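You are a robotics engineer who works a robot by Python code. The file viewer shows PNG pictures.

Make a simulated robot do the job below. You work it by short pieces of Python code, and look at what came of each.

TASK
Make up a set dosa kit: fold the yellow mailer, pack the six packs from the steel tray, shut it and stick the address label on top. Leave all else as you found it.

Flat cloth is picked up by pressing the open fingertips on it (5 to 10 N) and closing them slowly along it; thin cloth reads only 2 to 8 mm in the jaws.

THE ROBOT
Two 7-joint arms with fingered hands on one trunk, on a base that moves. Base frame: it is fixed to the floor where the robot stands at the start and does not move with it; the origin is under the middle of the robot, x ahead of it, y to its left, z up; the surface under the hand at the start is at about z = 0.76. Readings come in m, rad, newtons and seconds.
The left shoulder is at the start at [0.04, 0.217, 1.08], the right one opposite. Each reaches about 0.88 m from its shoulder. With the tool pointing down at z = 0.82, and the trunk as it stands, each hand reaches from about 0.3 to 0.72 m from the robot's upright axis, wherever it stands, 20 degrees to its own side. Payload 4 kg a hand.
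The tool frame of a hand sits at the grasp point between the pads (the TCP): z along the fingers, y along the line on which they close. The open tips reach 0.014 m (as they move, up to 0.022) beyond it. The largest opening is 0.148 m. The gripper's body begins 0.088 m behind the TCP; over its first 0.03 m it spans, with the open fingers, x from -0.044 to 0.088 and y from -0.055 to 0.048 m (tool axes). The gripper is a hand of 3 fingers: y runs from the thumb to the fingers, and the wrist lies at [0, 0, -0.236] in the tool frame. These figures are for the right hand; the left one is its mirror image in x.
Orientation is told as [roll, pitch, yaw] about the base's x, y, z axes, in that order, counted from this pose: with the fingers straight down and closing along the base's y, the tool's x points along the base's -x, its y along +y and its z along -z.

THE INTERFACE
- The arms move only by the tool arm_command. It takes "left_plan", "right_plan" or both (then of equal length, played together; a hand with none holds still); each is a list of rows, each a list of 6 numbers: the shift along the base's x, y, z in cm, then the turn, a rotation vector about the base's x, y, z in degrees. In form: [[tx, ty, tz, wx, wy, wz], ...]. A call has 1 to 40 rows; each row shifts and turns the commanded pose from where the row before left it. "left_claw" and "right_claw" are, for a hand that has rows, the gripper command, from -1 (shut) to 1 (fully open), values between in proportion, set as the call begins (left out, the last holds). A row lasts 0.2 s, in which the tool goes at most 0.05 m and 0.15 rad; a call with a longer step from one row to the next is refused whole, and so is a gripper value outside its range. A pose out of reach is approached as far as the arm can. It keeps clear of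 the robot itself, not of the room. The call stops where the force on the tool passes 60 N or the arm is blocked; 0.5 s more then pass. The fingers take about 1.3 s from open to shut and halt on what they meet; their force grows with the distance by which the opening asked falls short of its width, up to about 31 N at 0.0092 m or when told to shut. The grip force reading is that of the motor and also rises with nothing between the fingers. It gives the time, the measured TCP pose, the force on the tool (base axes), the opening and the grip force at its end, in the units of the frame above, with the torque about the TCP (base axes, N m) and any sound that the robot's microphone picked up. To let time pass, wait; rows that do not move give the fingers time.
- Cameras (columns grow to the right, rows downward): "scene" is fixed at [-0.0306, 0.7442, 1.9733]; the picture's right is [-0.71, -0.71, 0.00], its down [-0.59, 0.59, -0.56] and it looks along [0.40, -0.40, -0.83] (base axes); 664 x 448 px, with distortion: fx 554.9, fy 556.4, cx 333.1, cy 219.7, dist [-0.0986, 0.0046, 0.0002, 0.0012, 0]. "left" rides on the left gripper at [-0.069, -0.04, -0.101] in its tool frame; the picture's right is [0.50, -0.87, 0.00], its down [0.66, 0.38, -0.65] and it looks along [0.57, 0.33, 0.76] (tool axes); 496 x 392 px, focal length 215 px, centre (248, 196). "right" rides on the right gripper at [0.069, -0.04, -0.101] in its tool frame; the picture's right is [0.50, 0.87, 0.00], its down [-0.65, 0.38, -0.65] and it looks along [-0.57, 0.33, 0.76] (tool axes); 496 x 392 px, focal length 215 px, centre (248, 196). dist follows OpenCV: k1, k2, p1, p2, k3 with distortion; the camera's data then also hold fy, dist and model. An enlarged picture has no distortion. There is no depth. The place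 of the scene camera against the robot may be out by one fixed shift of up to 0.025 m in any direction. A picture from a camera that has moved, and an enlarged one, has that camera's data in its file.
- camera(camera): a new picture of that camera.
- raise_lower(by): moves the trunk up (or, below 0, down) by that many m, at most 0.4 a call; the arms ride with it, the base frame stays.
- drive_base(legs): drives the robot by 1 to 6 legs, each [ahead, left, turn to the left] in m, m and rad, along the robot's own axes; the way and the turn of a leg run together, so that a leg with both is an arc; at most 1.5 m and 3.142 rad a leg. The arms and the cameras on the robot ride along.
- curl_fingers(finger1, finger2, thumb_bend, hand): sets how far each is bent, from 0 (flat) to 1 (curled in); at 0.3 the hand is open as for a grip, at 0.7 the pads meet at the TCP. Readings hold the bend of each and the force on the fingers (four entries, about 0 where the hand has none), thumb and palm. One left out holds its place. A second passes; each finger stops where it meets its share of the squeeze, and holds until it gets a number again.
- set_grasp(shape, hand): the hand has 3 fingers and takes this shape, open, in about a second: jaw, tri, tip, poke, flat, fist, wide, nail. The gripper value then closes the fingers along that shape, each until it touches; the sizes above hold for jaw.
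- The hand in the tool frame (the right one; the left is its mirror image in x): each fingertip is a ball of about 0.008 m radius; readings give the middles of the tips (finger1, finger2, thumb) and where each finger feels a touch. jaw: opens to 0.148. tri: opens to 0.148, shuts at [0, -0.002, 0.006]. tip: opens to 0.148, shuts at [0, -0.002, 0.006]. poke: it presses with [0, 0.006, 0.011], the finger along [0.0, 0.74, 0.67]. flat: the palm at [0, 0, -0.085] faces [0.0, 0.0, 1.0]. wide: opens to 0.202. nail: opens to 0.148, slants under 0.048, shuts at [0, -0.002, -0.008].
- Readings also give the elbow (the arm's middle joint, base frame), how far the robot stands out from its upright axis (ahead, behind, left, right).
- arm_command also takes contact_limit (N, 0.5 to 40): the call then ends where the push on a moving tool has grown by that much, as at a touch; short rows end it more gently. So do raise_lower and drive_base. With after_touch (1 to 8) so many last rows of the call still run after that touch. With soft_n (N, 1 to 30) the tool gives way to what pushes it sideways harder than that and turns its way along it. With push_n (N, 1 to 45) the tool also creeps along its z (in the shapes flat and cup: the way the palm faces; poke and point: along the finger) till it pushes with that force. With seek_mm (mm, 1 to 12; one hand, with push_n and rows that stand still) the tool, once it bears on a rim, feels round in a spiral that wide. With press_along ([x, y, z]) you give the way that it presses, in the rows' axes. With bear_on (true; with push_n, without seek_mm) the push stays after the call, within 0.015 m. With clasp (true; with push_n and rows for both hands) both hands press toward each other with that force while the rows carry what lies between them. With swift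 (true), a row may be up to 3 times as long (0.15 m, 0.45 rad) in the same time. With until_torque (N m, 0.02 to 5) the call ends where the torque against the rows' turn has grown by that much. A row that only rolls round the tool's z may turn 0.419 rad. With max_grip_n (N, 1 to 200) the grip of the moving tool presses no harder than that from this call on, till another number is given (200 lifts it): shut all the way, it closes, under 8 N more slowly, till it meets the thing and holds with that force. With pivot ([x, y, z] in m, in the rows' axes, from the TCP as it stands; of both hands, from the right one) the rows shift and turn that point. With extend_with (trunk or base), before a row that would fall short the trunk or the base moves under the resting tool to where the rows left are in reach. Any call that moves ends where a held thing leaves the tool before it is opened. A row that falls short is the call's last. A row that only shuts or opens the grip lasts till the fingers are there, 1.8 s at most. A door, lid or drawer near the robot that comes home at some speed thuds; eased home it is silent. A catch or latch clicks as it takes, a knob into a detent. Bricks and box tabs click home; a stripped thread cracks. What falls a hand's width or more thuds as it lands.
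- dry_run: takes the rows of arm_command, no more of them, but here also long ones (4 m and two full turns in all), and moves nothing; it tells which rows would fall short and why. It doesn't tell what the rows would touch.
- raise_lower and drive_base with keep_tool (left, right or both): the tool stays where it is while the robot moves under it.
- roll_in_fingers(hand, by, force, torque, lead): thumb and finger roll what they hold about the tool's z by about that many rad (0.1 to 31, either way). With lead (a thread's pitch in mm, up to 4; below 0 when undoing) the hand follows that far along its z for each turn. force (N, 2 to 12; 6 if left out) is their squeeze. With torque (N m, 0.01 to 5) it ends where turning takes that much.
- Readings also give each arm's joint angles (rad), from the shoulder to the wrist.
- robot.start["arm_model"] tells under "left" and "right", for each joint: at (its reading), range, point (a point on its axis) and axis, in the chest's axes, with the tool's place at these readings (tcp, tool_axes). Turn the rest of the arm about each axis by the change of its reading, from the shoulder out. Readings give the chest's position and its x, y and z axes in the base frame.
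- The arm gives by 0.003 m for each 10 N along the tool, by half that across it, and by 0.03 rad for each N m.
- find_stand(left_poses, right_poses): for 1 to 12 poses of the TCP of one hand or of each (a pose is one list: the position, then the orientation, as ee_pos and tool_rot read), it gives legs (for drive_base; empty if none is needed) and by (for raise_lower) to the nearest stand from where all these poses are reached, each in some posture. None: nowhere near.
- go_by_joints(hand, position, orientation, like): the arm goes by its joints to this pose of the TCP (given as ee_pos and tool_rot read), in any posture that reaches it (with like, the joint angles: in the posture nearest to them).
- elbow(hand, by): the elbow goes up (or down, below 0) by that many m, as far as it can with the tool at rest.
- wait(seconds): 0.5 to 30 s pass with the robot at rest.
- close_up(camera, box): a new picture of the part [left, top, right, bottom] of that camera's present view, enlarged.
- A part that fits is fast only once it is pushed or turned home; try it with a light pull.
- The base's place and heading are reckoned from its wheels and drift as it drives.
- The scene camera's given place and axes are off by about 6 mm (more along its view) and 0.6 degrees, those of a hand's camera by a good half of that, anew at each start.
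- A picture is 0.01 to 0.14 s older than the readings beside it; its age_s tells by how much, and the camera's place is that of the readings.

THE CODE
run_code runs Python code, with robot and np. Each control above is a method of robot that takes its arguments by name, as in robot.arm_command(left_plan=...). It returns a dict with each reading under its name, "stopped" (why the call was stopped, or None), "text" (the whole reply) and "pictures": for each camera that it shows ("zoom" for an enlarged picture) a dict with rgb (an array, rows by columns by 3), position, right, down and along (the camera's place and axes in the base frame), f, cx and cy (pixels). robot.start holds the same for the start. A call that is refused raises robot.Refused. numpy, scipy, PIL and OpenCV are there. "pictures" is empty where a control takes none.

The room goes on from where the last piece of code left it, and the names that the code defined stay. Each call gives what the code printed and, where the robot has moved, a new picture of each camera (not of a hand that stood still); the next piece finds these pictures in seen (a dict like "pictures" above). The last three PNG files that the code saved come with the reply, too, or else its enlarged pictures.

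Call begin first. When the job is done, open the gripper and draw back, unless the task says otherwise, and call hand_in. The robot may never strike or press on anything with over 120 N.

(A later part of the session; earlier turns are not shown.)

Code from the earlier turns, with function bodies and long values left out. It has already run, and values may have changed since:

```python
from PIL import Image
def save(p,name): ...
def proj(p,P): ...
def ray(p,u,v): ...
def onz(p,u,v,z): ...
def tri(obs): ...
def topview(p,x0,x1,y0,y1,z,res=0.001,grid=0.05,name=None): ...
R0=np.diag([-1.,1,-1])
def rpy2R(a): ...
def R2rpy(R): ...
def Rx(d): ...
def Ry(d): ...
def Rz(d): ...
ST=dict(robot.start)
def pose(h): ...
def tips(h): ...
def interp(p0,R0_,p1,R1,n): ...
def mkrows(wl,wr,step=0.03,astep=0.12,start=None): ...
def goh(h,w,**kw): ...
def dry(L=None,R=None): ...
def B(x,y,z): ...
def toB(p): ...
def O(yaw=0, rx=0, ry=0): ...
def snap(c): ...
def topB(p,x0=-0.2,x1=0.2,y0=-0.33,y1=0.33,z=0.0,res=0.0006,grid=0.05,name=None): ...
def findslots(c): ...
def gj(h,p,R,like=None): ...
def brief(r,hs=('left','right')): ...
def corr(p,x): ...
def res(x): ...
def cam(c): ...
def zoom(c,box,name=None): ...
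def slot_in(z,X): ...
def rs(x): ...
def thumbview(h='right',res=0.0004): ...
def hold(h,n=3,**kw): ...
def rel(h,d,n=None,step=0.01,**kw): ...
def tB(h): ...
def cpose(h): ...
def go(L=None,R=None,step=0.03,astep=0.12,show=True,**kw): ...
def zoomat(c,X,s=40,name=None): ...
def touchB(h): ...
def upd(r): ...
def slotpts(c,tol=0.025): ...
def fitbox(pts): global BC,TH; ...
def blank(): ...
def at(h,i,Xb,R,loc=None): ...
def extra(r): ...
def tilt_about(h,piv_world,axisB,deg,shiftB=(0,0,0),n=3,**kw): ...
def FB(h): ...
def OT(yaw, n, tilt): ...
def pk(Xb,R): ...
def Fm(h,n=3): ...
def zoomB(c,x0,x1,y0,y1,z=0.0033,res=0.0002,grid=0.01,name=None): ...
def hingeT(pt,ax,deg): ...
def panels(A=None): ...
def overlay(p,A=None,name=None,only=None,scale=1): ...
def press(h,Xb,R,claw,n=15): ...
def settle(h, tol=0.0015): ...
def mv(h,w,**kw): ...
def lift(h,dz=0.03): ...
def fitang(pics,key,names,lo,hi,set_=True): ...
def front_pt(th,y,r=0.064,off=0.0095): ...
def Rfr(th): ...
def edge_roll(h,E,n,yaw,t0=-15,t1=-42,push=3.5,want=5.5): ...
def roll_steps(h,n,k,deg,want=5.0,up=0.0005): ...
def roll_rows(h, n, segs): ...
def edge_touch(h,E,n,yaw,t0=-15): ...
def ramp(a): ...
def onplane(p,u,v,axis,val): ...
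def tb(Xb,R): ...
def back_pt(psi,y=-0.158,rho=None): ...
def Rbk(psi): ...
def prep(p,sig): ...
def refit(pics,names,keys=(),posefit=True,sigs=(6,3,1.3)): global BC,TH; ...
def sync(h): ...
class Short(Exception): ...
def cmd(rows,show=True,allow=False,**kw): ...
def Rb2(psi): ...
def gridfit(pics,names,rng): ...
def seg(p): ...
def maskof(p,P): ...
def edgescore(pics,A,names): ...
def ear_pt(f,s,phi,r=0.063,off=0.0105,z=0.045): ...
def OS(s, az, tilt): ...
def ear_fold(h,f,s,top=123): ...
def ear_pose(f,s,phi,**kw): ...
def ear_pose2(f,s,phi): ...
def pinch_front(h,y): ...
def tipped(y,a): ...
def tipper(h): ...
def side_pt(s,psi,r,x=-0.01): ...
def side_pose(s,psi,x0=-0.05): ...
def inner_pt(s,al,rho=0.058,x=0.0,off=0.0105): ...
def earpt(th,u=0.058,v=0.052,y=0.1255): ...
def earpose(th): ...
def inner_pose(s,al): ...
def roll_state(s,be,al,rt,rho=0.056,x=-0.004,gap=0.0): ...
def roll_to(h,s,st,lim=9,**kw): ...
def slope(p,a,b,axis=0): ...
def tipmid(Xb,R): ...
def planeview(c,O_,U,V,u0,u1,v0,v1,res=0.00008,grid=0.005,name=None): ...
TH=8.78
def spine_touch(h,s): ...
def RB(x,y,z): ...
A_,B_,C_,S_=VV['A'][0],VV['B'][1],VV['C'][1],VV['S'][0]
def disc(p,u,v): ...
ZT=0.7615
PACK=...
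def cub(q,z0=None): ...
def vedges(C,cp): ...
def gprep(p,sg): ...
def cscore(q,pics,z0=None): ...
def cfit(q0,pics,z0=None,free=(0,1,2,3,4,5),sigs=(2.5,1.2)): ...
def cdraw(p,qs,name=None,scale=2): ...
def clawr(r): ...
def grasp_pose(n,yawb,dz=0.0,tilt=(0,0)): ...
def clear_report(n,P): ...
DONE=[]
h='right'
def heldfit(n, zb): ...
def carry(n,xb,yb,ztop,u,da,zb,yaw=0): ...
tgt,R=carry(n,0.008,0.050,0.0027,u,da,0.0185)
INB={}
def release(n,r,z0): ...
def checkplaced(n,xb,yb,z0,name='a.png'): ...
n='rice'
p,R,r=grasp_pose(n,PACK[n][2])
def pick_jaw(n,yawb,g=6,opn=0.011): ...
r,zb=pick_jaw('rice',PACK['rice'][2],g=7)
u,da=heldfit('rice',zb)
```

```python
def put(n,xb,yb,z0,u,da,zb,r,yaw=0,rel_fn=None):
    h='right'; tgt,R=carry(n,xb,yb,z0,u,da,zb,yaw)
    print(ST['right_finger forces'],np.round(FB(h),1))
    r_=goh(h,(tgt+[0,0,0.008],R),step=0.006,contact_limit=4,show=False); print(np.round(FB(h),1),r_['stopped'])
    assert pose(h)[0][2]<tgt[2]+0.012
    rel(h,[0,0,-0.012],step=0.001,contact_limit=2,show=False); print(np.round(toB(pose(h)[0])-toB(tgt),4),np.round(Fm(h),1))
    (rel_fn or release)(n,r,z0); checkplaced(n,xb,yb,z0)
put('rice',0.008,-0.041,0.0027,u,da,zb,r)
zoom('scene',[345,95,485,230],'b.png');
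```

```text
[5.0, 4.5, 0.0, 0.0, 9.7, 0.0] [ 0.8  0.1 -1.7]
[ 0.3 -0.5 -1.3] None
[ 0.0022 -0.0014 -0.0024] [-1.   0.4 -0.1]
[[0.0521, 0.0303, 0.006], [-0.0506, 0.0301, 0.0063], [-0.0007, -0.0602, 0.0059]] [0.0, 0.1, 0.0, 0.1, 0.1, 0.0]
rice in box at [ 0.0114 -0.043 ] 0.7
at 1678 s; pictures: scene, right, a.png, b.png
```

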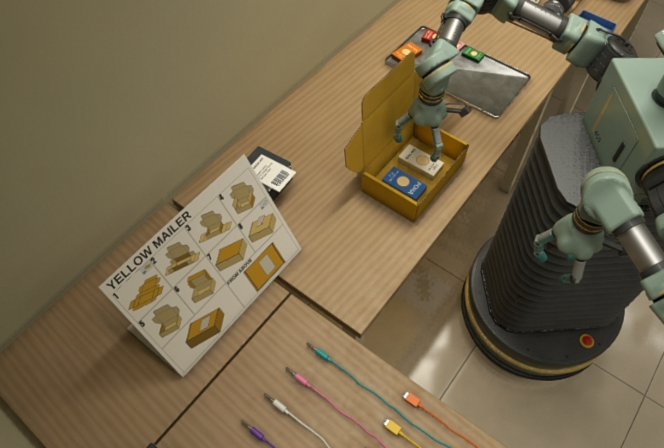

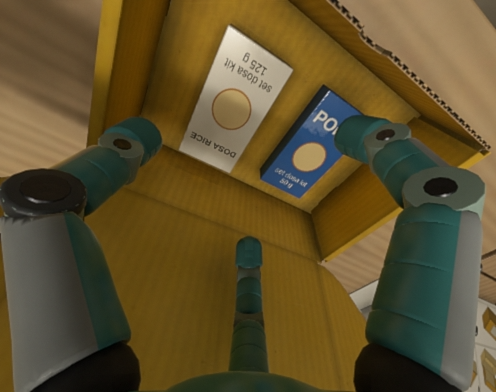

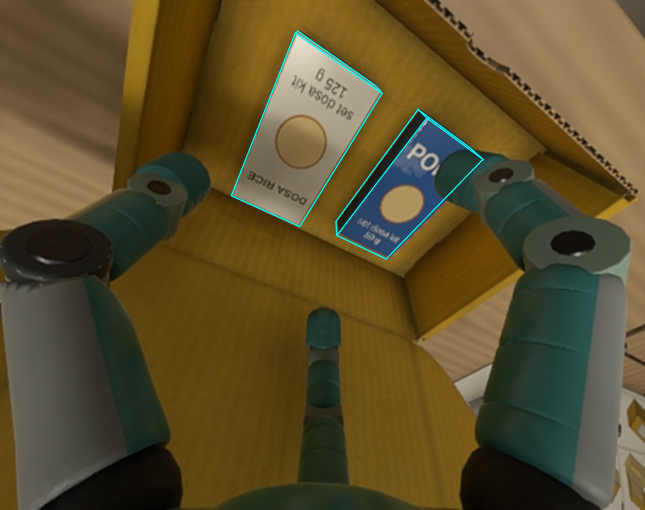

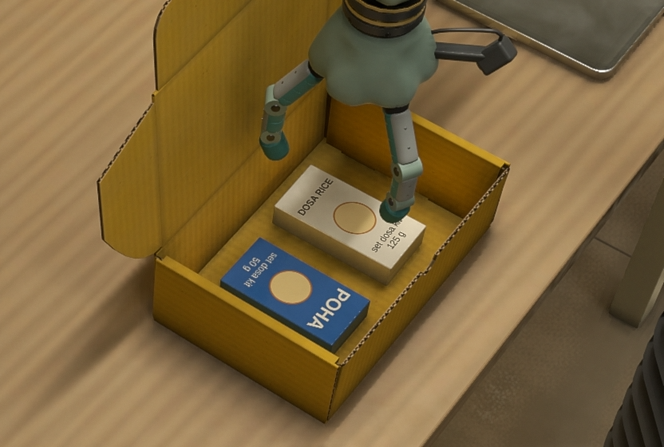

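```python
goh(h,[(B(-0.02,-0.05,0.13),O(0)),(B(-0.02,-0.27,0.13),O(0))],show=False)
n='urad'; p,R,r=grasp_pose(n,PACK[n][2])
dry(R=[(np.array([0.7,-0.46,0.88]),Rz(45)@R0),(p+[0,0,0.05],R),(p,R)])
mv(h,[(np.array([0.7,-0.48,0.88]),Rz(45)@R0),(np.array([0.795,-0.53,0.86]),Rz(60)@R0)],right_claw=1)
D_=cam('right'); cdraw(D_,[PACK[k] for k in('urad','chut','salt','fenu')],'a.png',scale=1.6)
a=topview(B_,0.76,0.92,-0.66,-0.38,0.772,res=0.0003,grid=0.02); b=topview(D_,0.76,0.92,-0.66,-0.38,0.772,res=0.0003,grid=0.02)
Image.fromarray(np.vstack([a,b])).save('b.png'); print(ST['right_joint angles'])
```

```text
every row is in reach
right fingertips at the last pose, as now bent (base frame): [[0.782, -0.506, 0.773], [0.788, -0.403, 0.773], [0.875, -0.459, 0.772]]
[1.983, 1.4, -2.037, 1.251, -2.075, 1.859, 0.595]
at 1686 s; pictures: scene, right, a.png, b.png
```

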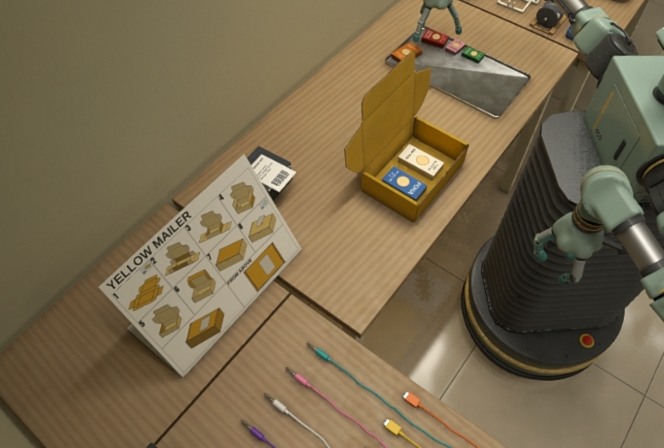

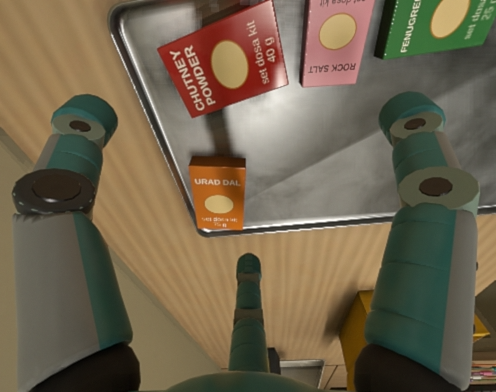

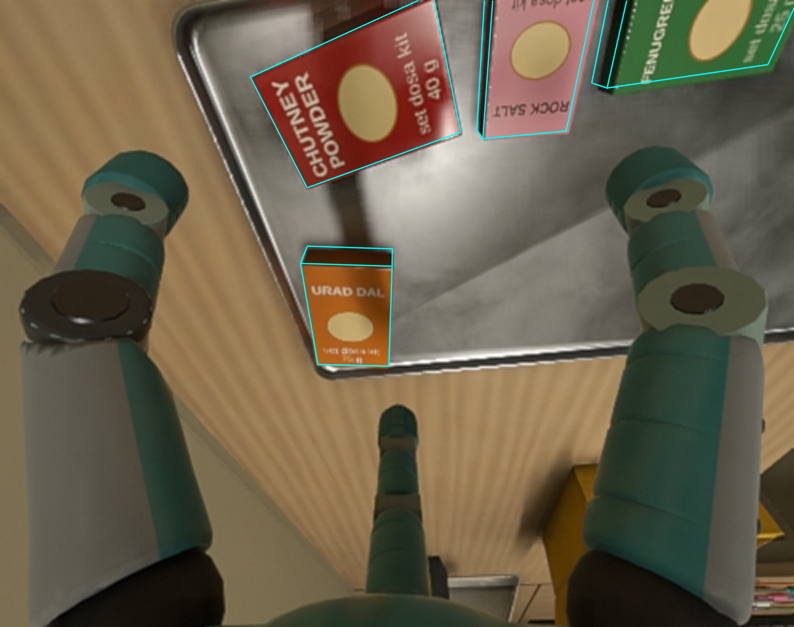

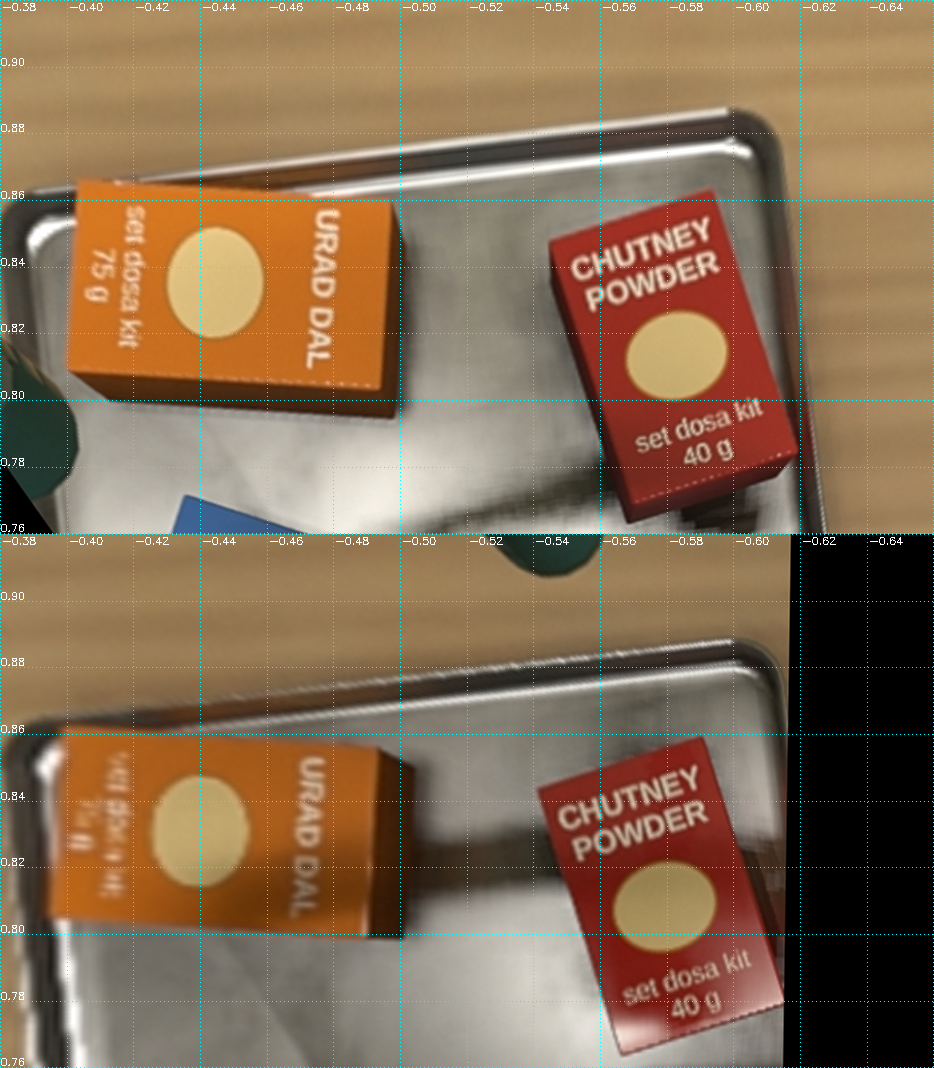

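```python
q=cfit(PACK['urad'],[D_,B_],free=(0,1,2)); PACK['urad']=q; q=cfit(PACK['chut'],[D_,B_],free=(0,1,2)); PACK['chut']=q; print(PACK['urad'],PACK['chut'])
n='urad'; p,R,r=grasp_pose(n,PACK[n][2])
mv(h,[(p+[0,0,0.06],R),(p+R[:,1]*0.004+[0,0,0.03],R)],right_claw=clawr(r+0.011))
pz=np.r_[(p+R[:,1]*0.004)[:2],0.7835+0.006]
goh(h,(pz,R),step=0.003,contact_limit=2,show=False); print(np.round(tips(h),4).tolist(),ST['right_contact_force'],ST['right_finger forces'])
pr=cam('right'); cdraw(pr,[PACK[n]],'a.png',scale=1.4)
goh(h,(pz+R[:,1]*0.032,R),step=0.003,contact_limit=3,show=False); print(np.round(tips(h),4).tolist(),ST['right_contact_force'],ST['right_finger forces'])
q0=PACK[n].copy(); q0[:2]+=R[:2,1]*0.025
pr=cam('right'); q=cfit(q0,[pr],free=(0,1,2),sigs=(5,3,1.2)); print(np.round(q-PACK[n],4)); cdraw(pr,[q],'b.png',scale=1.4);
```

```text
[ 0.8285 -0.4534 87.4355  0.0898  0.0541  0.0204] [ 0.8104 -0.5794 15.6973  0.0791  0.0492  0.02  ]
[[0.778, -0.5026, 0.7853], [0.7846, -0.4011, 0.7857], [0.8704, -0.457, 0.7851]] [0.9, -0.3, -0.1] [0.0, 0.1, 0.1, 0.0, 0.0, 0.0]
[[0.7472, -0.5009, 0.7829], [0.7539, -0.3994, 0.7833], [0.8396, -0.4553, 0.7829]] [0.4, 0.0, 0.5] [0.0, 0.0, 0.1, 0.1, 0.3, 0.0]
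[-0.0255  0.0023 -0.6826  0.      0.      0.    ]
at 1692 s; pictures: scene, right, a.png, b.png
```

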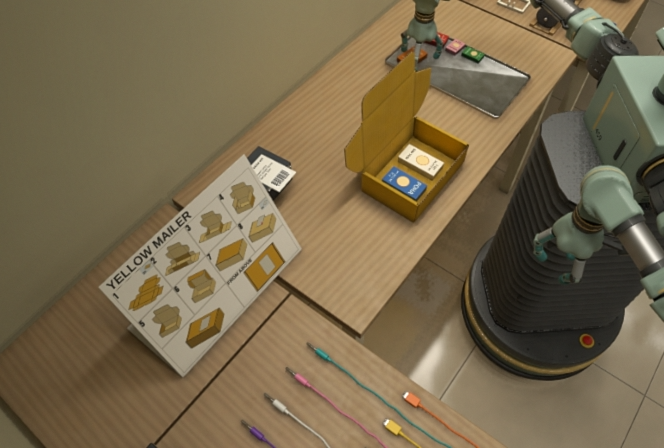

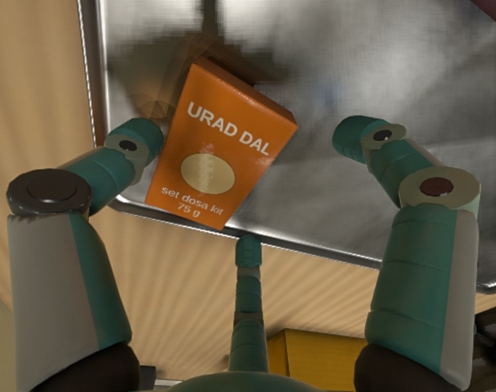

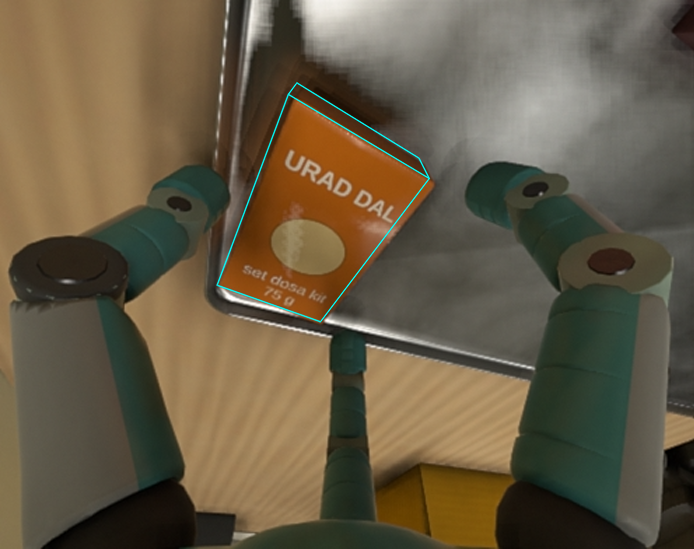

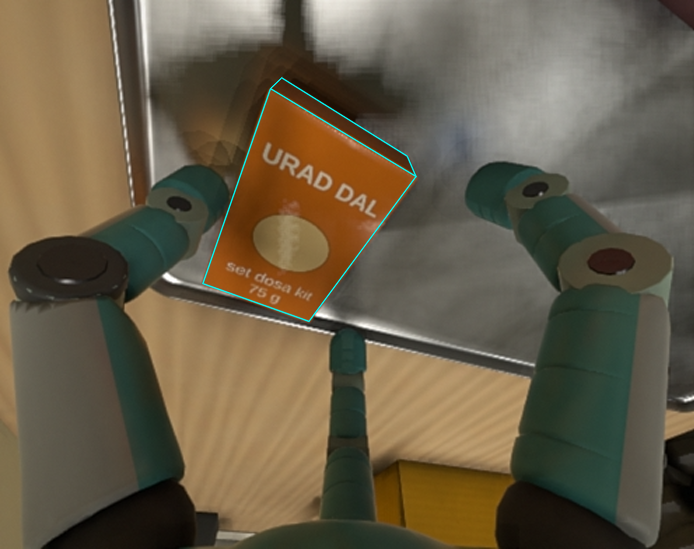

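```python
PACK[n]=q
def bend_r(r): return float(0.3+(0.082-r)/0.186)
def curl(bf=None,bt=None,h='right'):
    kw={}
    if bf is not None: kw.update(finger1=bf,finger2=bf)
    if bt is not None: kw.update(thumb_bend=bt)
    r=upd(robot.curl_fingers(hand=h,**kw))
    if extra(r) or r['stopped']: print('>>',r['stopped'],extra(r))
    return r
GP=0.0145
def pick_curl(n,yawb,rf,along=0.0,across=None,g=6):
    h='right'; x,y,a,L,W,H=PACK[n]; Wg=across or W; R=Rz(yawb)@R0
    c=np.array([x,y,0])+R[:,0]*along; zg=ZT+0.0115+0.006
    p_,R_=cpose(h)
    if p_[2]<0.81: goh(h,(np.r_[p_[:2],0.812],R_),step=0.01,show=False)
    curl(rf and bend_r(rf),bend_r(Wg+2*GP-rf/2)); t=np.array(ST['right_fingertips']); yf=t[:2,1].mean(); yc=(yf+t[2,1])/2; print('sep',round(yf-t[2,1],4))
    p=c-R[:,1]*yc; mv(h,(np.r_[p[:2],0.808],R)); clear_report(n,tips(h))
    r_=goh(h,(np.r_[p[:2],zg+0.001],R),step=0.003,contact_limit=2.5,show=False); print(np.round(tips(h),4).tolist(),ST['right_contact_force'],r_['stopped'])
    assert pose(h)[0][2]<zg+0.004
    p=c+R[:,1]*(Wg/2+0.0085-yf); goh(h,(np.r_[p[:2],zg],R),step=0.002,show=False,max_grip_n=g)
    curl(None,0.7); print(ST['right_fingertips'],ST['right_finger forces'],ST['right_contact_force'])
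    zb=pose(h)[0][2]-ZT
    goh(h,(np.r_[p[:2],zg+0.045],R),step=0.008,show=False); print(ST['right_fingertips'],ST['right_finger forces'],np.round(Fm(h),2)); return zb
zb=pick_curl('urad',PACK['urad'][2],0.034)
u,da=heldfit('urad',zb)
```

```text
sep 0.0884
  tips to urad [0.0173 0.0165 0.0175]
[[0.7584, -0.4785, 0.7728], [0.7626, -0.4166, 0.7724], [0.8489, -0.4533, 0.7739]] [0.4, -0.3, 1.3] None
[[0.0303, 0.018, 0.0051], [-0.033, 0.0153, 0.005], [0.0003, -0.0545, 0.0086]] [1.1, 0.1, 0.1, 0.0, 2.3, 0.1] [0.2, -0.1, 2.5]
  >> stopped in row 3 (right hand): the held thing left the tool; the commanded pose is now the measured one 
Traceback (most recent call last):
  File "code169", line 23, in pick_curl
    goh(h,(np.r_[p[:2],zg+0.045],R),step=0.008,show=False); print(ST['right_fingertips'],ST['right_finger forces'],np.round(Fm(h),2)); return zb
    ~~~^^^^^^^^^^^^^^^^^^^^^^^^^^^^^^^^^^^^^^^^^^^^^^^^^^^
  File "code6", line 40, in goh
    def goh(h,w,**kw): return go(**{'L' if h=='left' else 'R':w},**kw)
                              ~~^^^^^^^^^^^^^^^^^^^^^^^^^^^^^^^^^^^^^^
  File "code18", line 29, in go
    return cmd(mkrows(L,R,step,astep,{h:cpose(h) for h in('left','right')}),show,**kw)
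  File "code61", line 10, in cmd
    raise Short(str(s)+' '+extra(r))
Short: stopped in row 3 (right hand): the held thing left the tool; the commanded pose is now the measured one
at 1705 s; pictures: scene, right
```

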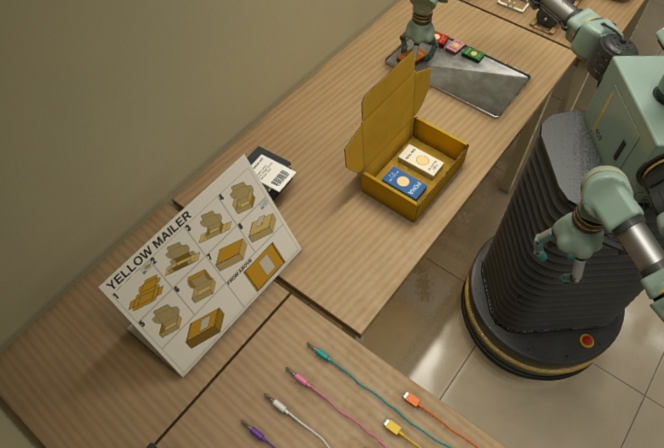

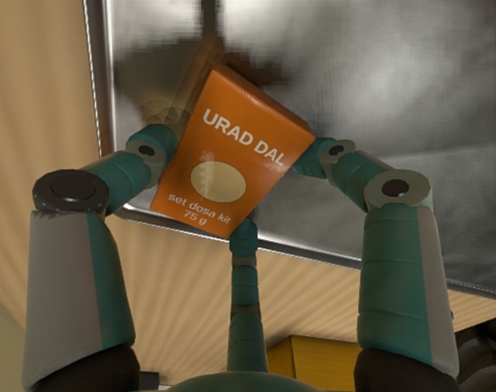

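```python
print(np.round(tips(h),4).tolist(),ST['right_fingertips'],ST['right_finger forces'],ST['right_touch'],ST['right_contact_force'],ST['right_bend'],pose(h)[0])
pr=cam('right'); cdraw(pr,[PACK[n]],'a.png',scale=1.5); zoom('scene',[385,25,455,75],'b.png');
```

```text
[[0.7666, -0.4791, 0.7779], [0.7736, -0.4138, 0.7804], [0.8363, -0.4526, 0.775]] [[0.0311, 0.0177, 0.0055], [-0.0345, 0.0146, 0.0027], [0.0005, -0.0503, 0.0085]] [2.0, 1.2, 0.0, 0.0, 3.4, 0.1] [[0.0316, 0.0109, 0.0054], [-0.0344, 0.0089, 0.0031], [0.0005, -0.0453, 0.0073]] [0.4, 0.5, 1.1] [0.55, 0.55, 0.51] [ 0.7861 -0.4491  0.7833]
at 1705 s; pictures: a.png, b.png
```

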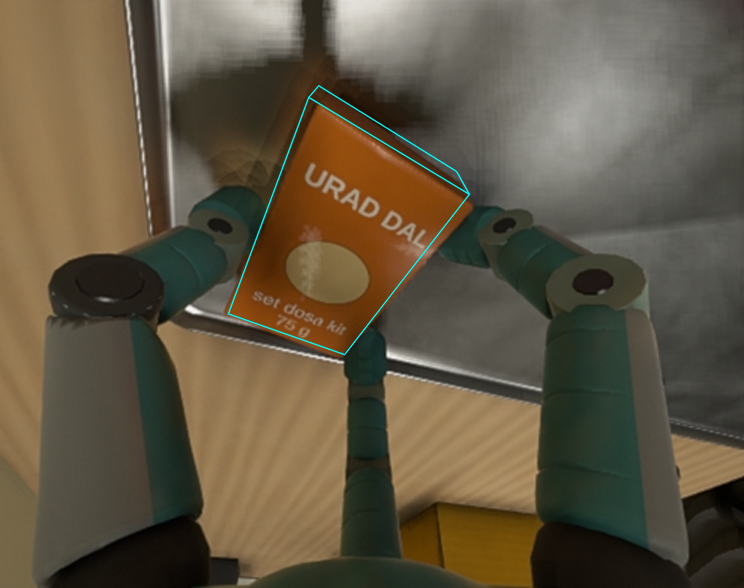

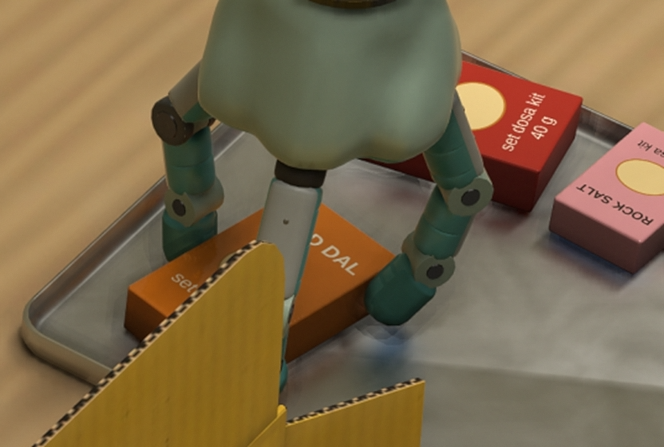

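```python
sync(h); p_,R_=cpose(h); R=Rz(PACK[n][2])@R0
goh(h,(np.r_[p_[:2],0.7805],R),step=0.002,show=False,allow=True); print(np.round(tips(h),4).tolist(),ST['right_finger forces'],ST['right_contact_force'])
for k in range(2):
    hold(h,4,right_claw=-1,max_grip_n=6,show=False,allow=True); print(ST['right_fingertips'],ST['right_finger forces'],ST['right_grip_width'],ST['right_contact_force'])
zb=pose(h)[0][2]-ZT
goh(h,(np.r_[p_[:2],0.825],R),step=0.008,show=False); print(ST['right_fingertips'],ST['right_finger forces'],np.round(Fm(h),2),zb)
u,da=heldfit('urad',zb)
```

```text
[[0.7655, -0.4792, 0.775], [0.7729, -0.4141, 0.7791], [0.8356, -0.4529, 0.7738]] [2.1, 1.3, 0.1, 0.0, 3.3, 0.0] [0.1, 0.0, 4.9]
[[0.0168, 0.0104, 0.007], [-0.0349, 0.0207, 0.0056], [-0.0003, -0.0582, 0.0062]] [4.4, 0.0, 0.0, 0.0, 2.1, 0.0] 0.0686 [-1.5, -1.1, 2.4]
[[0.004, 0.0101, 0.0065], [-0.0271, 0.0148, 0.004], [-0.0003, -0.0593, 0.0055]] [7.0, 0.0, 0.0, 0.0, 7.0, 0.1] 0.0615 [-0.2, -0.2, 0.1]
[[0.0048, 0.0109, 0.0063], [-0.026, 0.0154, 0.0045], [-0.0003, -0.0593, 0.0055]] [7.0, 0.0, 0.0, 0.1, 6.9, 0.0] [-0.91  0.01 -2.  ] 0.01770000000000005
held urad [ 0.015 -0.028] 17.3
at 1711 s; pictures: scene, right, h.png
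```

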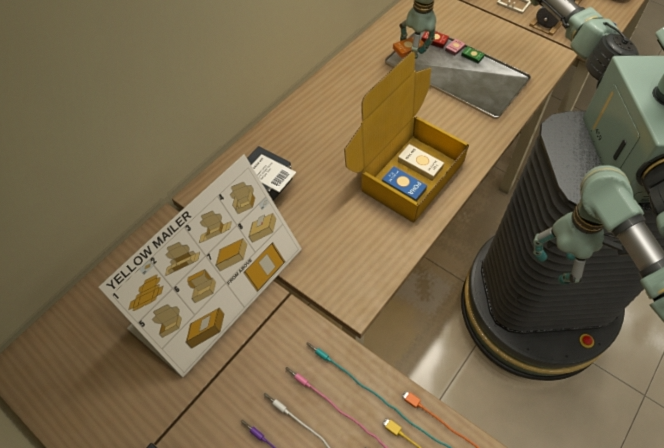

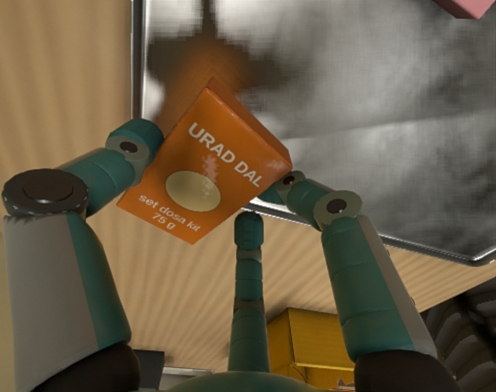

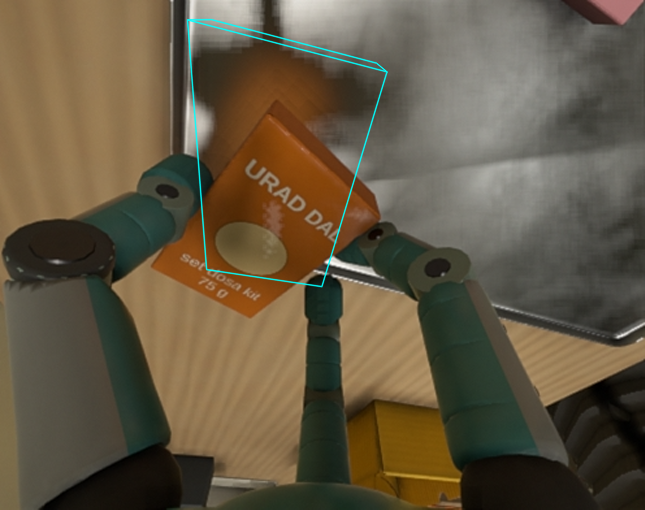

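```python
p_,R_=cpose(h)
goh(h,(np.array([0.725,-0.485,0.822]),R_),step=0.008,show=False); print(ST['right_finger forces'])
goh(h,(np.array([0.725,-0.485,0.7815]),R_),step=0.002,contact_limit=2.5,show=False,allow=True); print(np.round(tips(h),4).tolist(),ST['right_finger forces'],ST['right_contact_force'])
save(cam('right'),'a.png')
hold(h,6,right_claw=clawr(0.068),show=False,allow=True); sync(h); p_,R_=cpose(h)
mv(h,(np.r_[p_[:2],0.83],R_),step=0.01)
pr=cam('right'); save(pr,'b.png')
```

```text
[7.0, 0.0, 0.0, 0.1, 7.0, 0.0]
[[0.7156, -0.4882, 0.776], [0.7119, -0.4583, 0.7772], [0.7849, -0.4885, 0.7764]] [7.1, 0.1, 0.0, 0.0, 7.0, 0.0] [-0.3, -0.7, -0.4]
at 1724 s; pictures: scene, right, a.png, b.png
```

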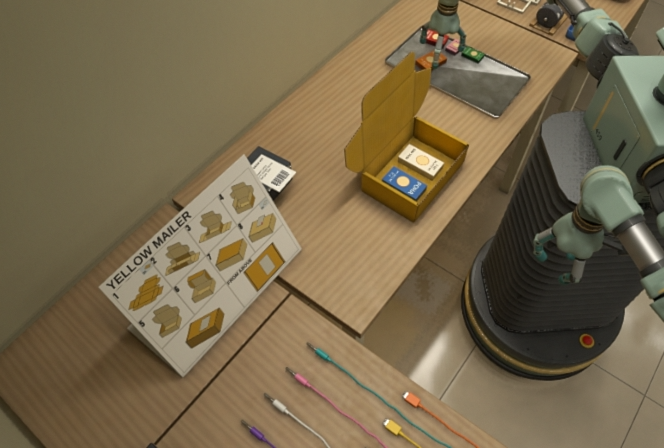

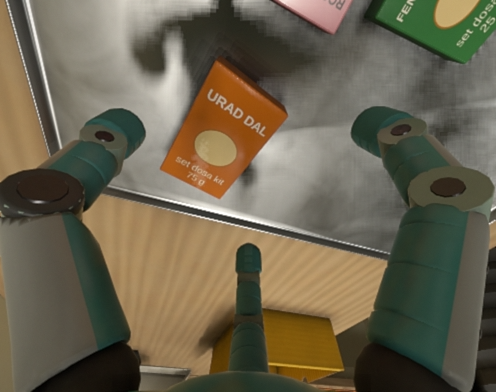

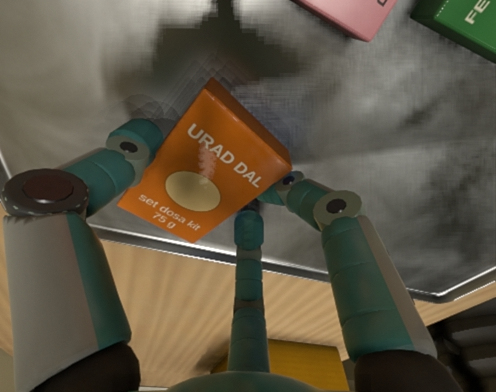

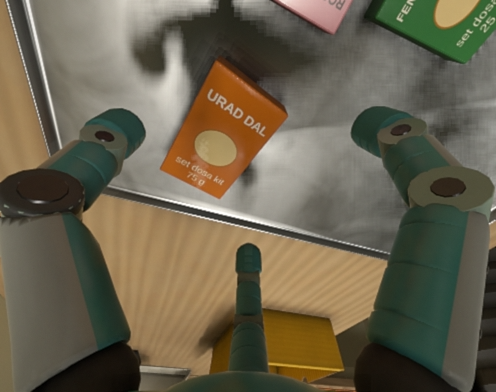

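```python
def seen_fit(n,corners_uv,pr):
    q=PACK[n].copy(); P=np.array([onz(pr,u,v,ZT+q[5]) for u,v in corners_uv]); q[:2]=P.mean(0)[:2]
    e1,e2=(P[1]-P[0]+P[2]-P[3])/2,(P[3]-P[0]+P[2]-P[1])/2; e=e1 if np.linalg.norm(e1)>np.linalg.norm(e2) else e2
    a=np.degrees(np.arctan2(e[1],e[0])); q[2]=q[2]+(a-q[2]+90)%180-90
    return cfit(q,[pr],free=(0,1,2))
PACK['urad']=seen_fit('urad',[(217,66),(288,116),(220,198),(161,167)],pr); print(PACK['urad'])
def pick2(n,yawb,rf,g=6,opn=0.008,along=0.0,across=None,refit_=True,up=0.0):
    h='right'
    def gp():
        x,y,a,L,W,H=PACK[n]; W=across or W; R=Rz(yawb)@R0; o=W/2+0.0068-rf/2
        return np.array([x,y,0.7802+up])+R[:,1]*o+R[:,0]*along,R,o+W/2+0.005
    p,R,rt=gp()
    mv(h,(p+[0,0,0.04],R),right_claw=clawr(rt+opn),max_grip_n=g,step=0.015)
    if refit_:
        pr=cam('right'); q=cfit(PACK[n],[pr],free=(0,1,2),sigs=(4,2,1.2)); print('seen shift',np.round(q-PACK[n],4)[:3]); cdraw(pr,[q],'a.png',scale=1.3)
        assert np.abs(q-PACK[n])[:2].max()<0.007
        yawb+= (q[2]-PACK[n][2])*0.7; PACK[n][:3]+=(q-PACK[n])[:3]*0.7; p,R,rt=gp()
    mv(h,(p+[0,0,0.024],R)); clear_report(n,tips(h))
    goh(h,(p+[0,0,0.005],R),step=0.003,contact_limit=2.5,show=False); assert pose(h)[0][2]<p[2]+0.009
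    goh(h,(p,R),step=0.0015,show=False); hold(h,2,show=False); print(np.round(tips(h),4).tolist(),ST['right_contact_force'],ST['right_finger forces'])
    dz=0.7740+up-tips(h)[:,2].min()
    if abs(dz)>0.0006: p=p+[0,0,dz]; goh(h,(p,R),step=0.001,show=False); print('adj',round(dz,4),np.round(tips(h)[:,2],4),ST['right_finger forces'])
    hold(h,8,right_claw=-1,max_grip_n=g,show=False); print(ST['right_fingertips'],ST['right_finger forces'],ST['right_grip_width'],ST['right_contact_force'])
    zb=pose(h)[0][2]-ZT
    goh(h,(p+[0,0,0.04],R),step=0.008,show=False); print(ST['right_fingertips'],ST['right_finger forces'],np.round(Fm(h),2)); return rt,zb
r,zb=pick2('urad',PACK['urad'][2],0.034)
u,da=heldfit('urad',zb)
```

```text
[ 0.7479 -0.4808 80.8998  0.0898  0.0541  0.0204]
seen shift [-0.0011  0.0013 -3.2619]
  tips to urad [0.0172 0.0168 0.0152]
[[0.6941, -0.52, 0.7738], [0.7135, -0.4245, 0.7743], [0.7882, -0.4882, 0.7732]] [0.9, -0.4, 0.3] [0.0, 0.0, 0.1, 0.0, 0.0, 0.0]
adj 0.0008 [0.7751 0.7756 0.7745] [0.1, 0.0, 0.0, 0.0, 0.1, 0.1]
[[0.0317, 0.0188, 0.0044], [-0.0285, 0.0186, 0.0065], [-0.0006, -0.0481, 0.0059]] [2.4, 5.2, 0.1, 0.1, 7.4, 0.1] 0.0677 [-0.1, -0.4, 0.6]
[[0.0306, 0.0173, 0.0047], [-0.0278, 0.0185, 0.0063], [-0.0006, -0.0481, 0.0059]] [2.8, 5.5, 0.0, 0.0, 8.3, 0.0] [-0.42 -0.15 -1.3 ]
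held urad [-0.0009 -0.0145] -2.2
at 1737 s; pictures: scene, right, a.png, h.png
```

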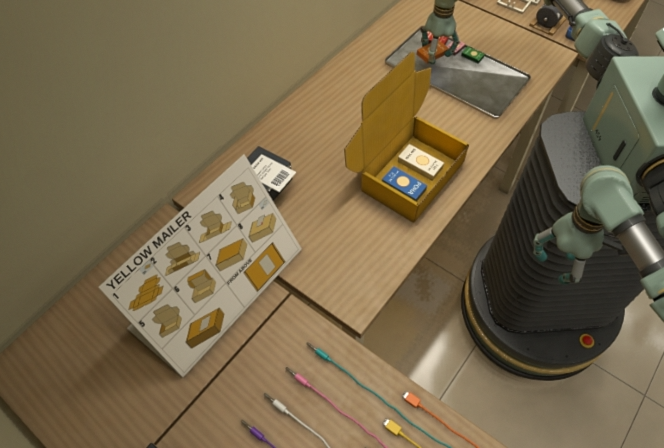

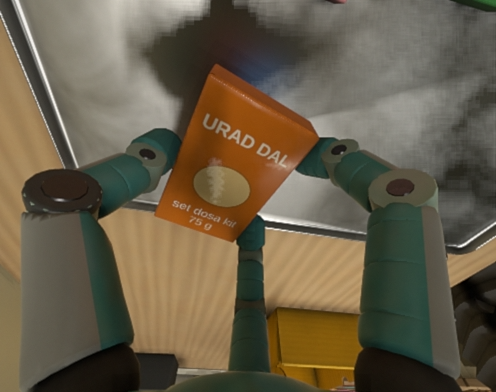

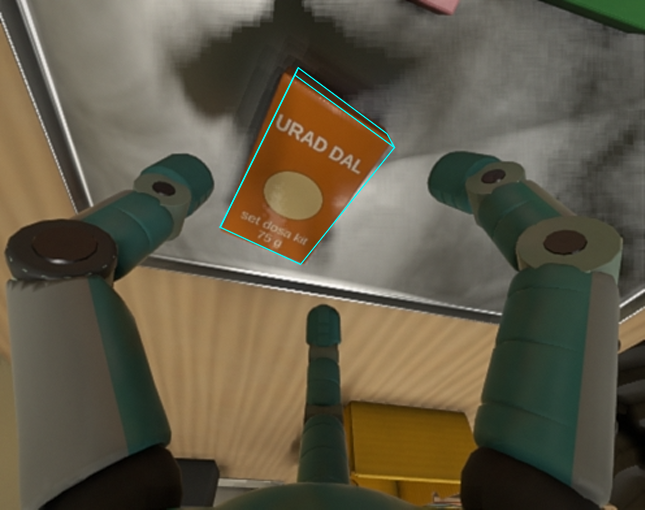

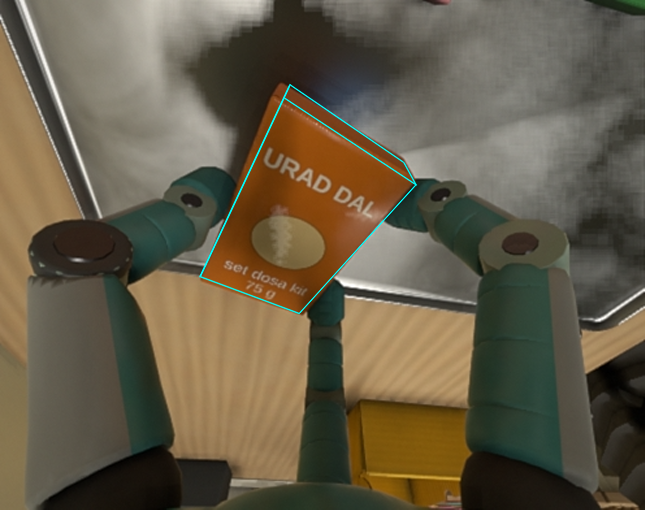

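```python
def put(n,xb,yb,z0,u,da,zb,r,yaw=0):
    h='right'; tgt,R=carry(n,xb,yb,z0,u,da,zb,yaw)
    print(ST['right_finger forces'],np.round(FB(h),1))
    r_=goh(h,(tgt+[0,0,0.006],R),step=0.006,contact_limit=4,show=False); print(np.round(FB(h),1),r_['stopped'])
    assert pose(h)[0][2]<tgt[2]+0.011
    r_=rel(h,[0,0,-0.014],step=0.001,contact_limit=2,show=False); print(np.round(toB(pose(h)[0])-toB(tgt),4),np.round(Fm(h),1),r_['stopped'])
    release(n,r,z0); checkplaced(n,xb,yb,z0)
put('urad',0.012,-0.043,0.0255,u,0,zb,r)
zoom('scene',[345,95,485,230],'b.png');
```

```text
[3.1, 5.3, 0.1, 0.0, 8.6, 0.0] [ 0.1 -0.5 -0.8]
[ 1.  -0.2 -0.9] None
[ 0.001   0.0008 -0.0026] [0.1 0.2 1.3] stopped in row 13 (right hand): the force on the tool changed by as much as was asked; the commanded pose now lies on the row's line, as far along as the tool got
[[0.0496, 0.0276, 0.0059], [-0.0491, 0.0275, 0.0061], [-0.0002, -0.0568, 0.0056]] [0.0, 0.0, 0.1, 0.0, 0.0, 0.0]
urad in box at [ 0.0101 -0.044 ] 0.7
at 1756 s; pictures: scene, right, a.png, b.png
```

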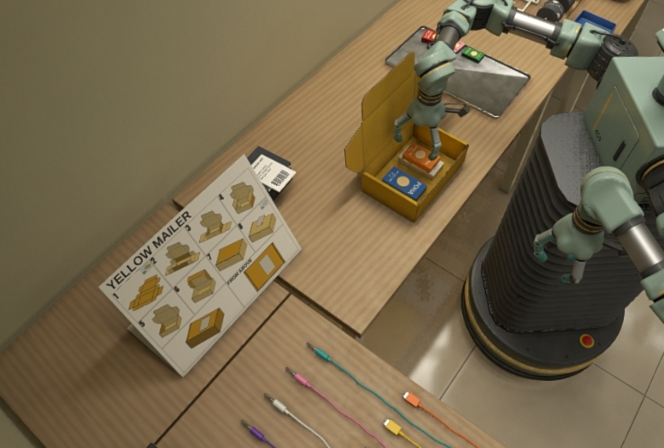

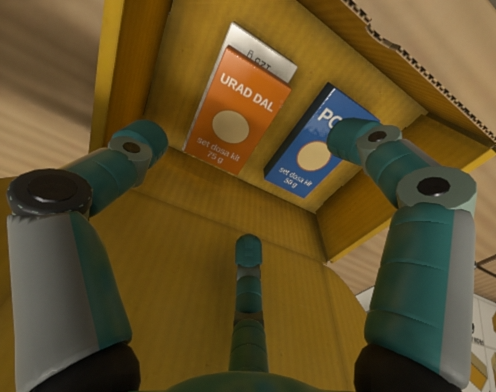

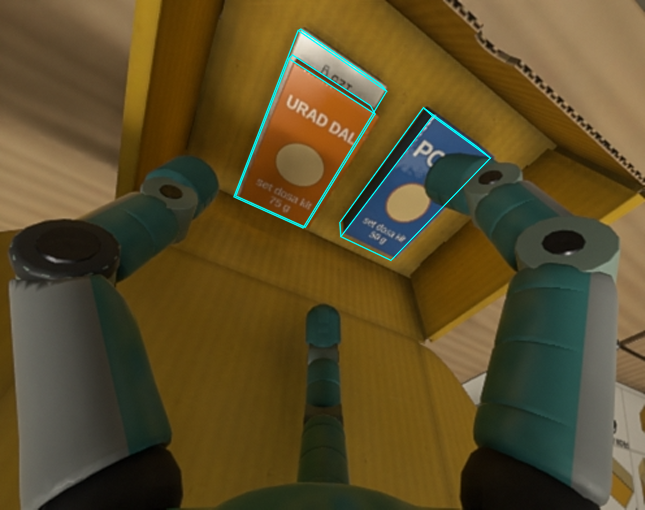

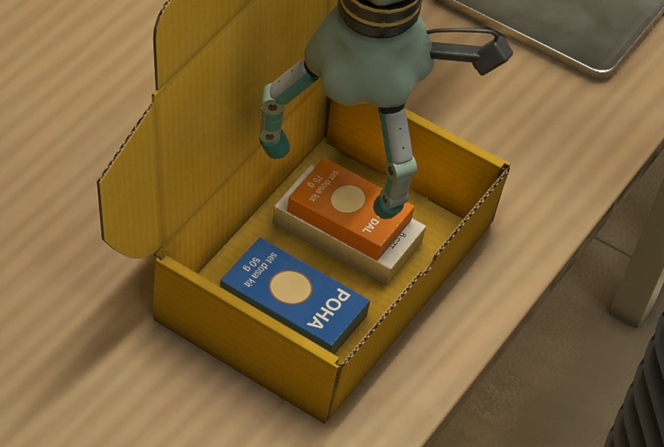

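```python
def back_to_tray():
    goh('right',[(B(-0.02,toB(pose('right')[0])[1],0.13),O(0)),(B(-0.02,-0.27,0.13),O(0))],show=False)
def rake_pose(n,yawb,ro,zc,across=None,along=0.0,gap=0.014):
    x,y,a,L,W,H=PACK[n]; W=across or W; R=Rz(yawb)@R0
    return np.array([x,y,zc+0.006])+R[:,1]*(ro-W/2-gap)+R[:,0]*along,R
back_to_tray()
n='chut'; p,R=rake_pose(n,PACK[n][2],0.056,0.7835)
mv(h,[(np.array([0.72,-0.5,0.87]),R),(p+[0,0,0.035],R)],right_claw=clawr(0.056)); clear_report(n,tips(h))
pr=cam('right')
for k in ('chut','salt'): q=cfit(PACK[k],[pr],free=(0,1,2),sigs=(3,1.2)); print(k,np.round(q-PACK[k],4)[:3])
cdraw(pr,[PACK[k] for k in('chut','salt','fenu')],'a.png',scale=1.5); print(np.round(tips(h),4))
```

```text
tips to salt [0.0163 0.1001 0.0629]
  tips to chut [0.0229 0.0226 0.0144]
chut [ 0.0016 -0.0005  2.0092]
salt [0.0006 0.001  0.362 ]
[[ 0.7498 -0.5498  0.8194]
 [ 0.8447 -0.5226  0.8194]
 [ 0.8209 -0.617   0.8201]]
at 1766 s; pictures: scene, right, a.png
```

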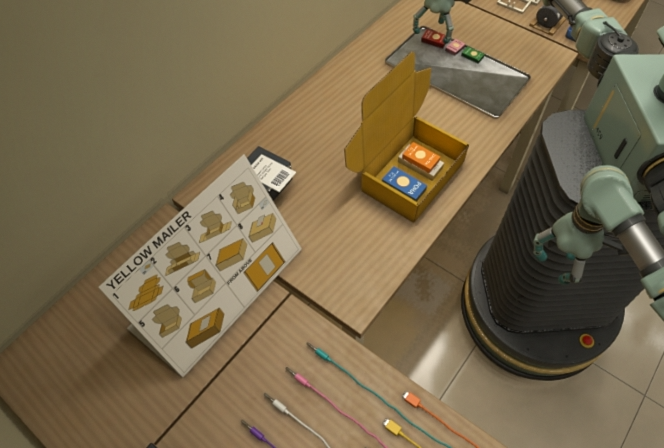

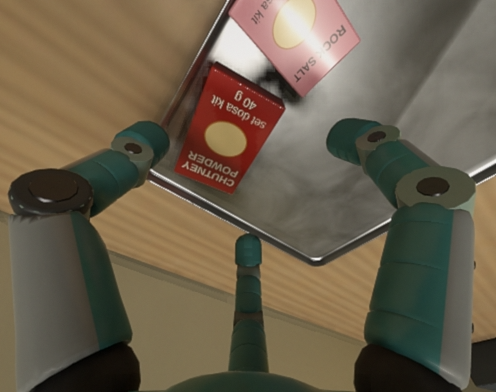

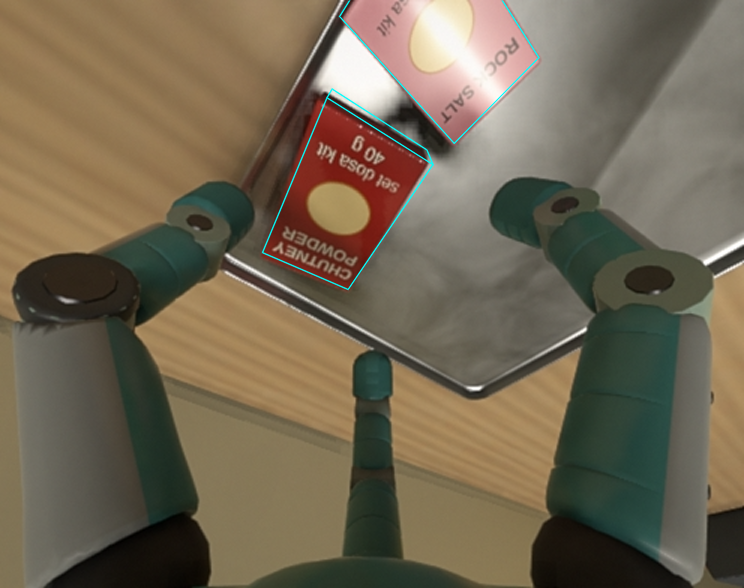

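```python
PACK['chut'][:3]+=[0.0012,-0.0008,1.5]
def rake(n,yawb,ro,zc,dist,across=None,along=0.0,gap=0.014):
    p,R=rake_pose(n,yawb,ro,zc,across,along,gap)
    mv(h,(p+[0,0,0.02],R),right_claw=clawr(ro))
    goh(h,(p,R),step=0.002,contact_limit=2,show=False); hold(h,2,show=False); print(np.round(tips(h),4).tolist(),ST['right_contact_force'],ST['right_finger forces'])
    goh(h,(p+R[:,1]*(dist+gap-0.007),R),step=0.003,contact_limit=3,show=False); print(np.round(tips(h),4).tolist(),ST['right_contact_force'],ST['right_finger forces'])
    p_,R_=cpose(h); mv(h,[(p_-R[:,1]*0.005,R),(p_-R[:,1]*0.005+[0,0,0.03],R)],step=0.008)
    q0=PACK[n].copy(); q0[:2]+=R[:2,1]*dist
    pr=cam('right'); best=max([cfit(q0+[0,0,a,0,0,0],[pr],free=(0,1,2),sigs=(5,3,1.2)) for a in(-12,0,12)],key=lambda q:cscore(q,[pr]))
    print('moved',np.round(best-PACK[n],4)[:3]); cdraw(pr,[best],'b.png',scale=1.4); PACK[n]=best
rake('chut',PACK['chut'][2],0.056,0.7835,0.055)
```

```text
[[0.7521, -0.5518, 0.7825], [0.8464, -0.5228, 0.7827], [0.8244, -0.6176, 0.7828]] [0.7, 0.5, -0.6] [0.1, 0.0, 0.1, 0.0, 0.0, 0.0]
[[0.7346, -0.4911, 0.7832], [0.8289, -0.4621, 0.7834], [0.8069, -0.5569, 0.7835]] [1.3, -0.5, -0.2] [0.0, 0.0, 0.1, 0.0, 0.2, 0.1]
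moved [-0.0206  0.0527  4.4258]
at 1780 s; pictures: scene, right, b.png
```

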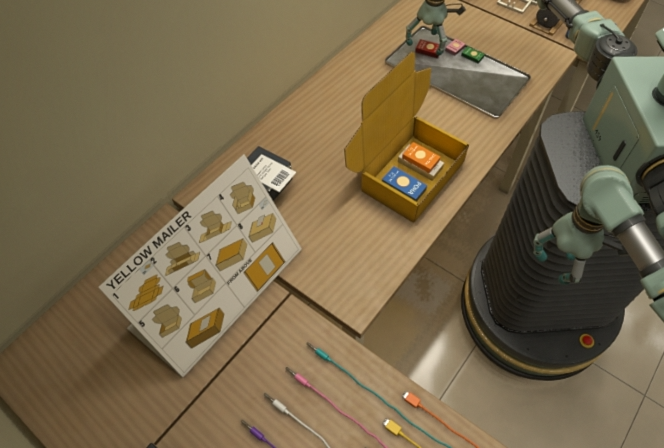

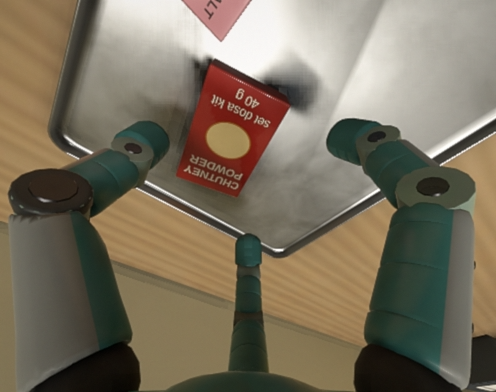

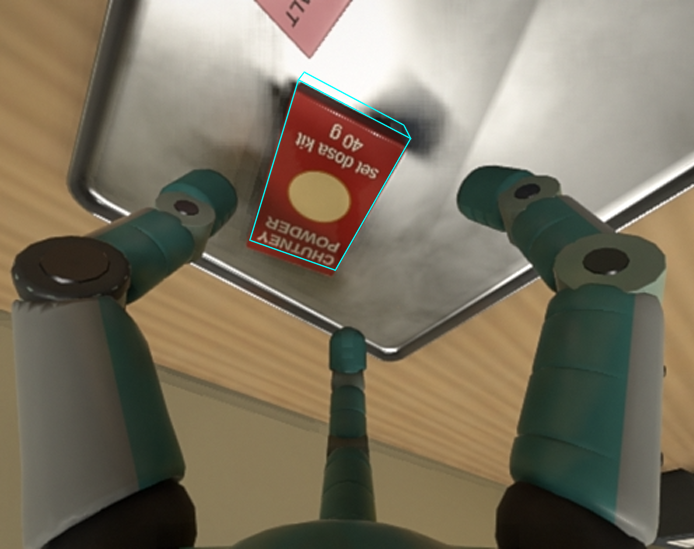

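```python
def corners_fit(n,uvs,pr):
    q=PACK[n].copy(); P=np.array([onz(pr,u,v,ZT+q[5]) for u,v in uvs]); q[:2]=P.mean(0)[:2]
    e1,e2=(P[1]-P[0]+P[2]-P[3])/2,(P[3]-P[0]+P[2]-P[1])/2; e=e1 if np.linalg.norm(e1)>np.linalg.norm(e2) else e2
    a=np.degrees(np.arctan2(e[1],e[0])); q[2]=q[2]+(a-q[2]+90)%180-90; print(n,np.round(q,4),np.round([np.linalg.norm(e1),np.linalg.norm(e2)],4)); return q
pr=cam('right'); PACK['chut']=corners_fit('chut',[(211,65),(289,103),(238,196),(176,175)],pr)
r,zb=pick2('chut',PACK['chut'][2],0.030,g=5,refit_=False)
u,da=heldfit('chut',zb)
```

```text
chut [ 0.7945 -0.5262 21.7232  0.0791  0.0492  0.02  ] [0.0492 0.0795]
  tips to chut [0.0193 0.0202 0.0129]
[[0.7339, -0.5039, 0.7752], [0.8198, -0.4693, 0.7758], [0.8066, -0.5616, 0.775]] [0.4, 1.1, 0.5] [0.0, 0.0, 0.0, 0.0, 0.1, 0.0]
adj -0.001 [0.7733 0.7739 0.7731] [0.0, 0.0, 0.1, 0.0, 0.1, 0.1]
[[0.0298, 0.0188, 0.0047], [-0.0318, 0.0186, 0.0047], [0.0004, -0.0426, 0.0059]] [3.5, 2.4, 0.1, 0.0, 5.8, 0.0] 0.0641 [0.3, 0.5, -0.7]
[[0.0304, 0.0173, 0.0048], [-0.0324, 0.0177, 0.0055], [0.0004, -0.0426, 0.0059]] [3.9, 2.8, 0.0, 0.0, 6.7, 0.1] [-1.08  0.23  0.3 ]
held chut [-0.0009 -0.0139] -0.4
at 1793 s; pictures: scene, right, h.png
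```

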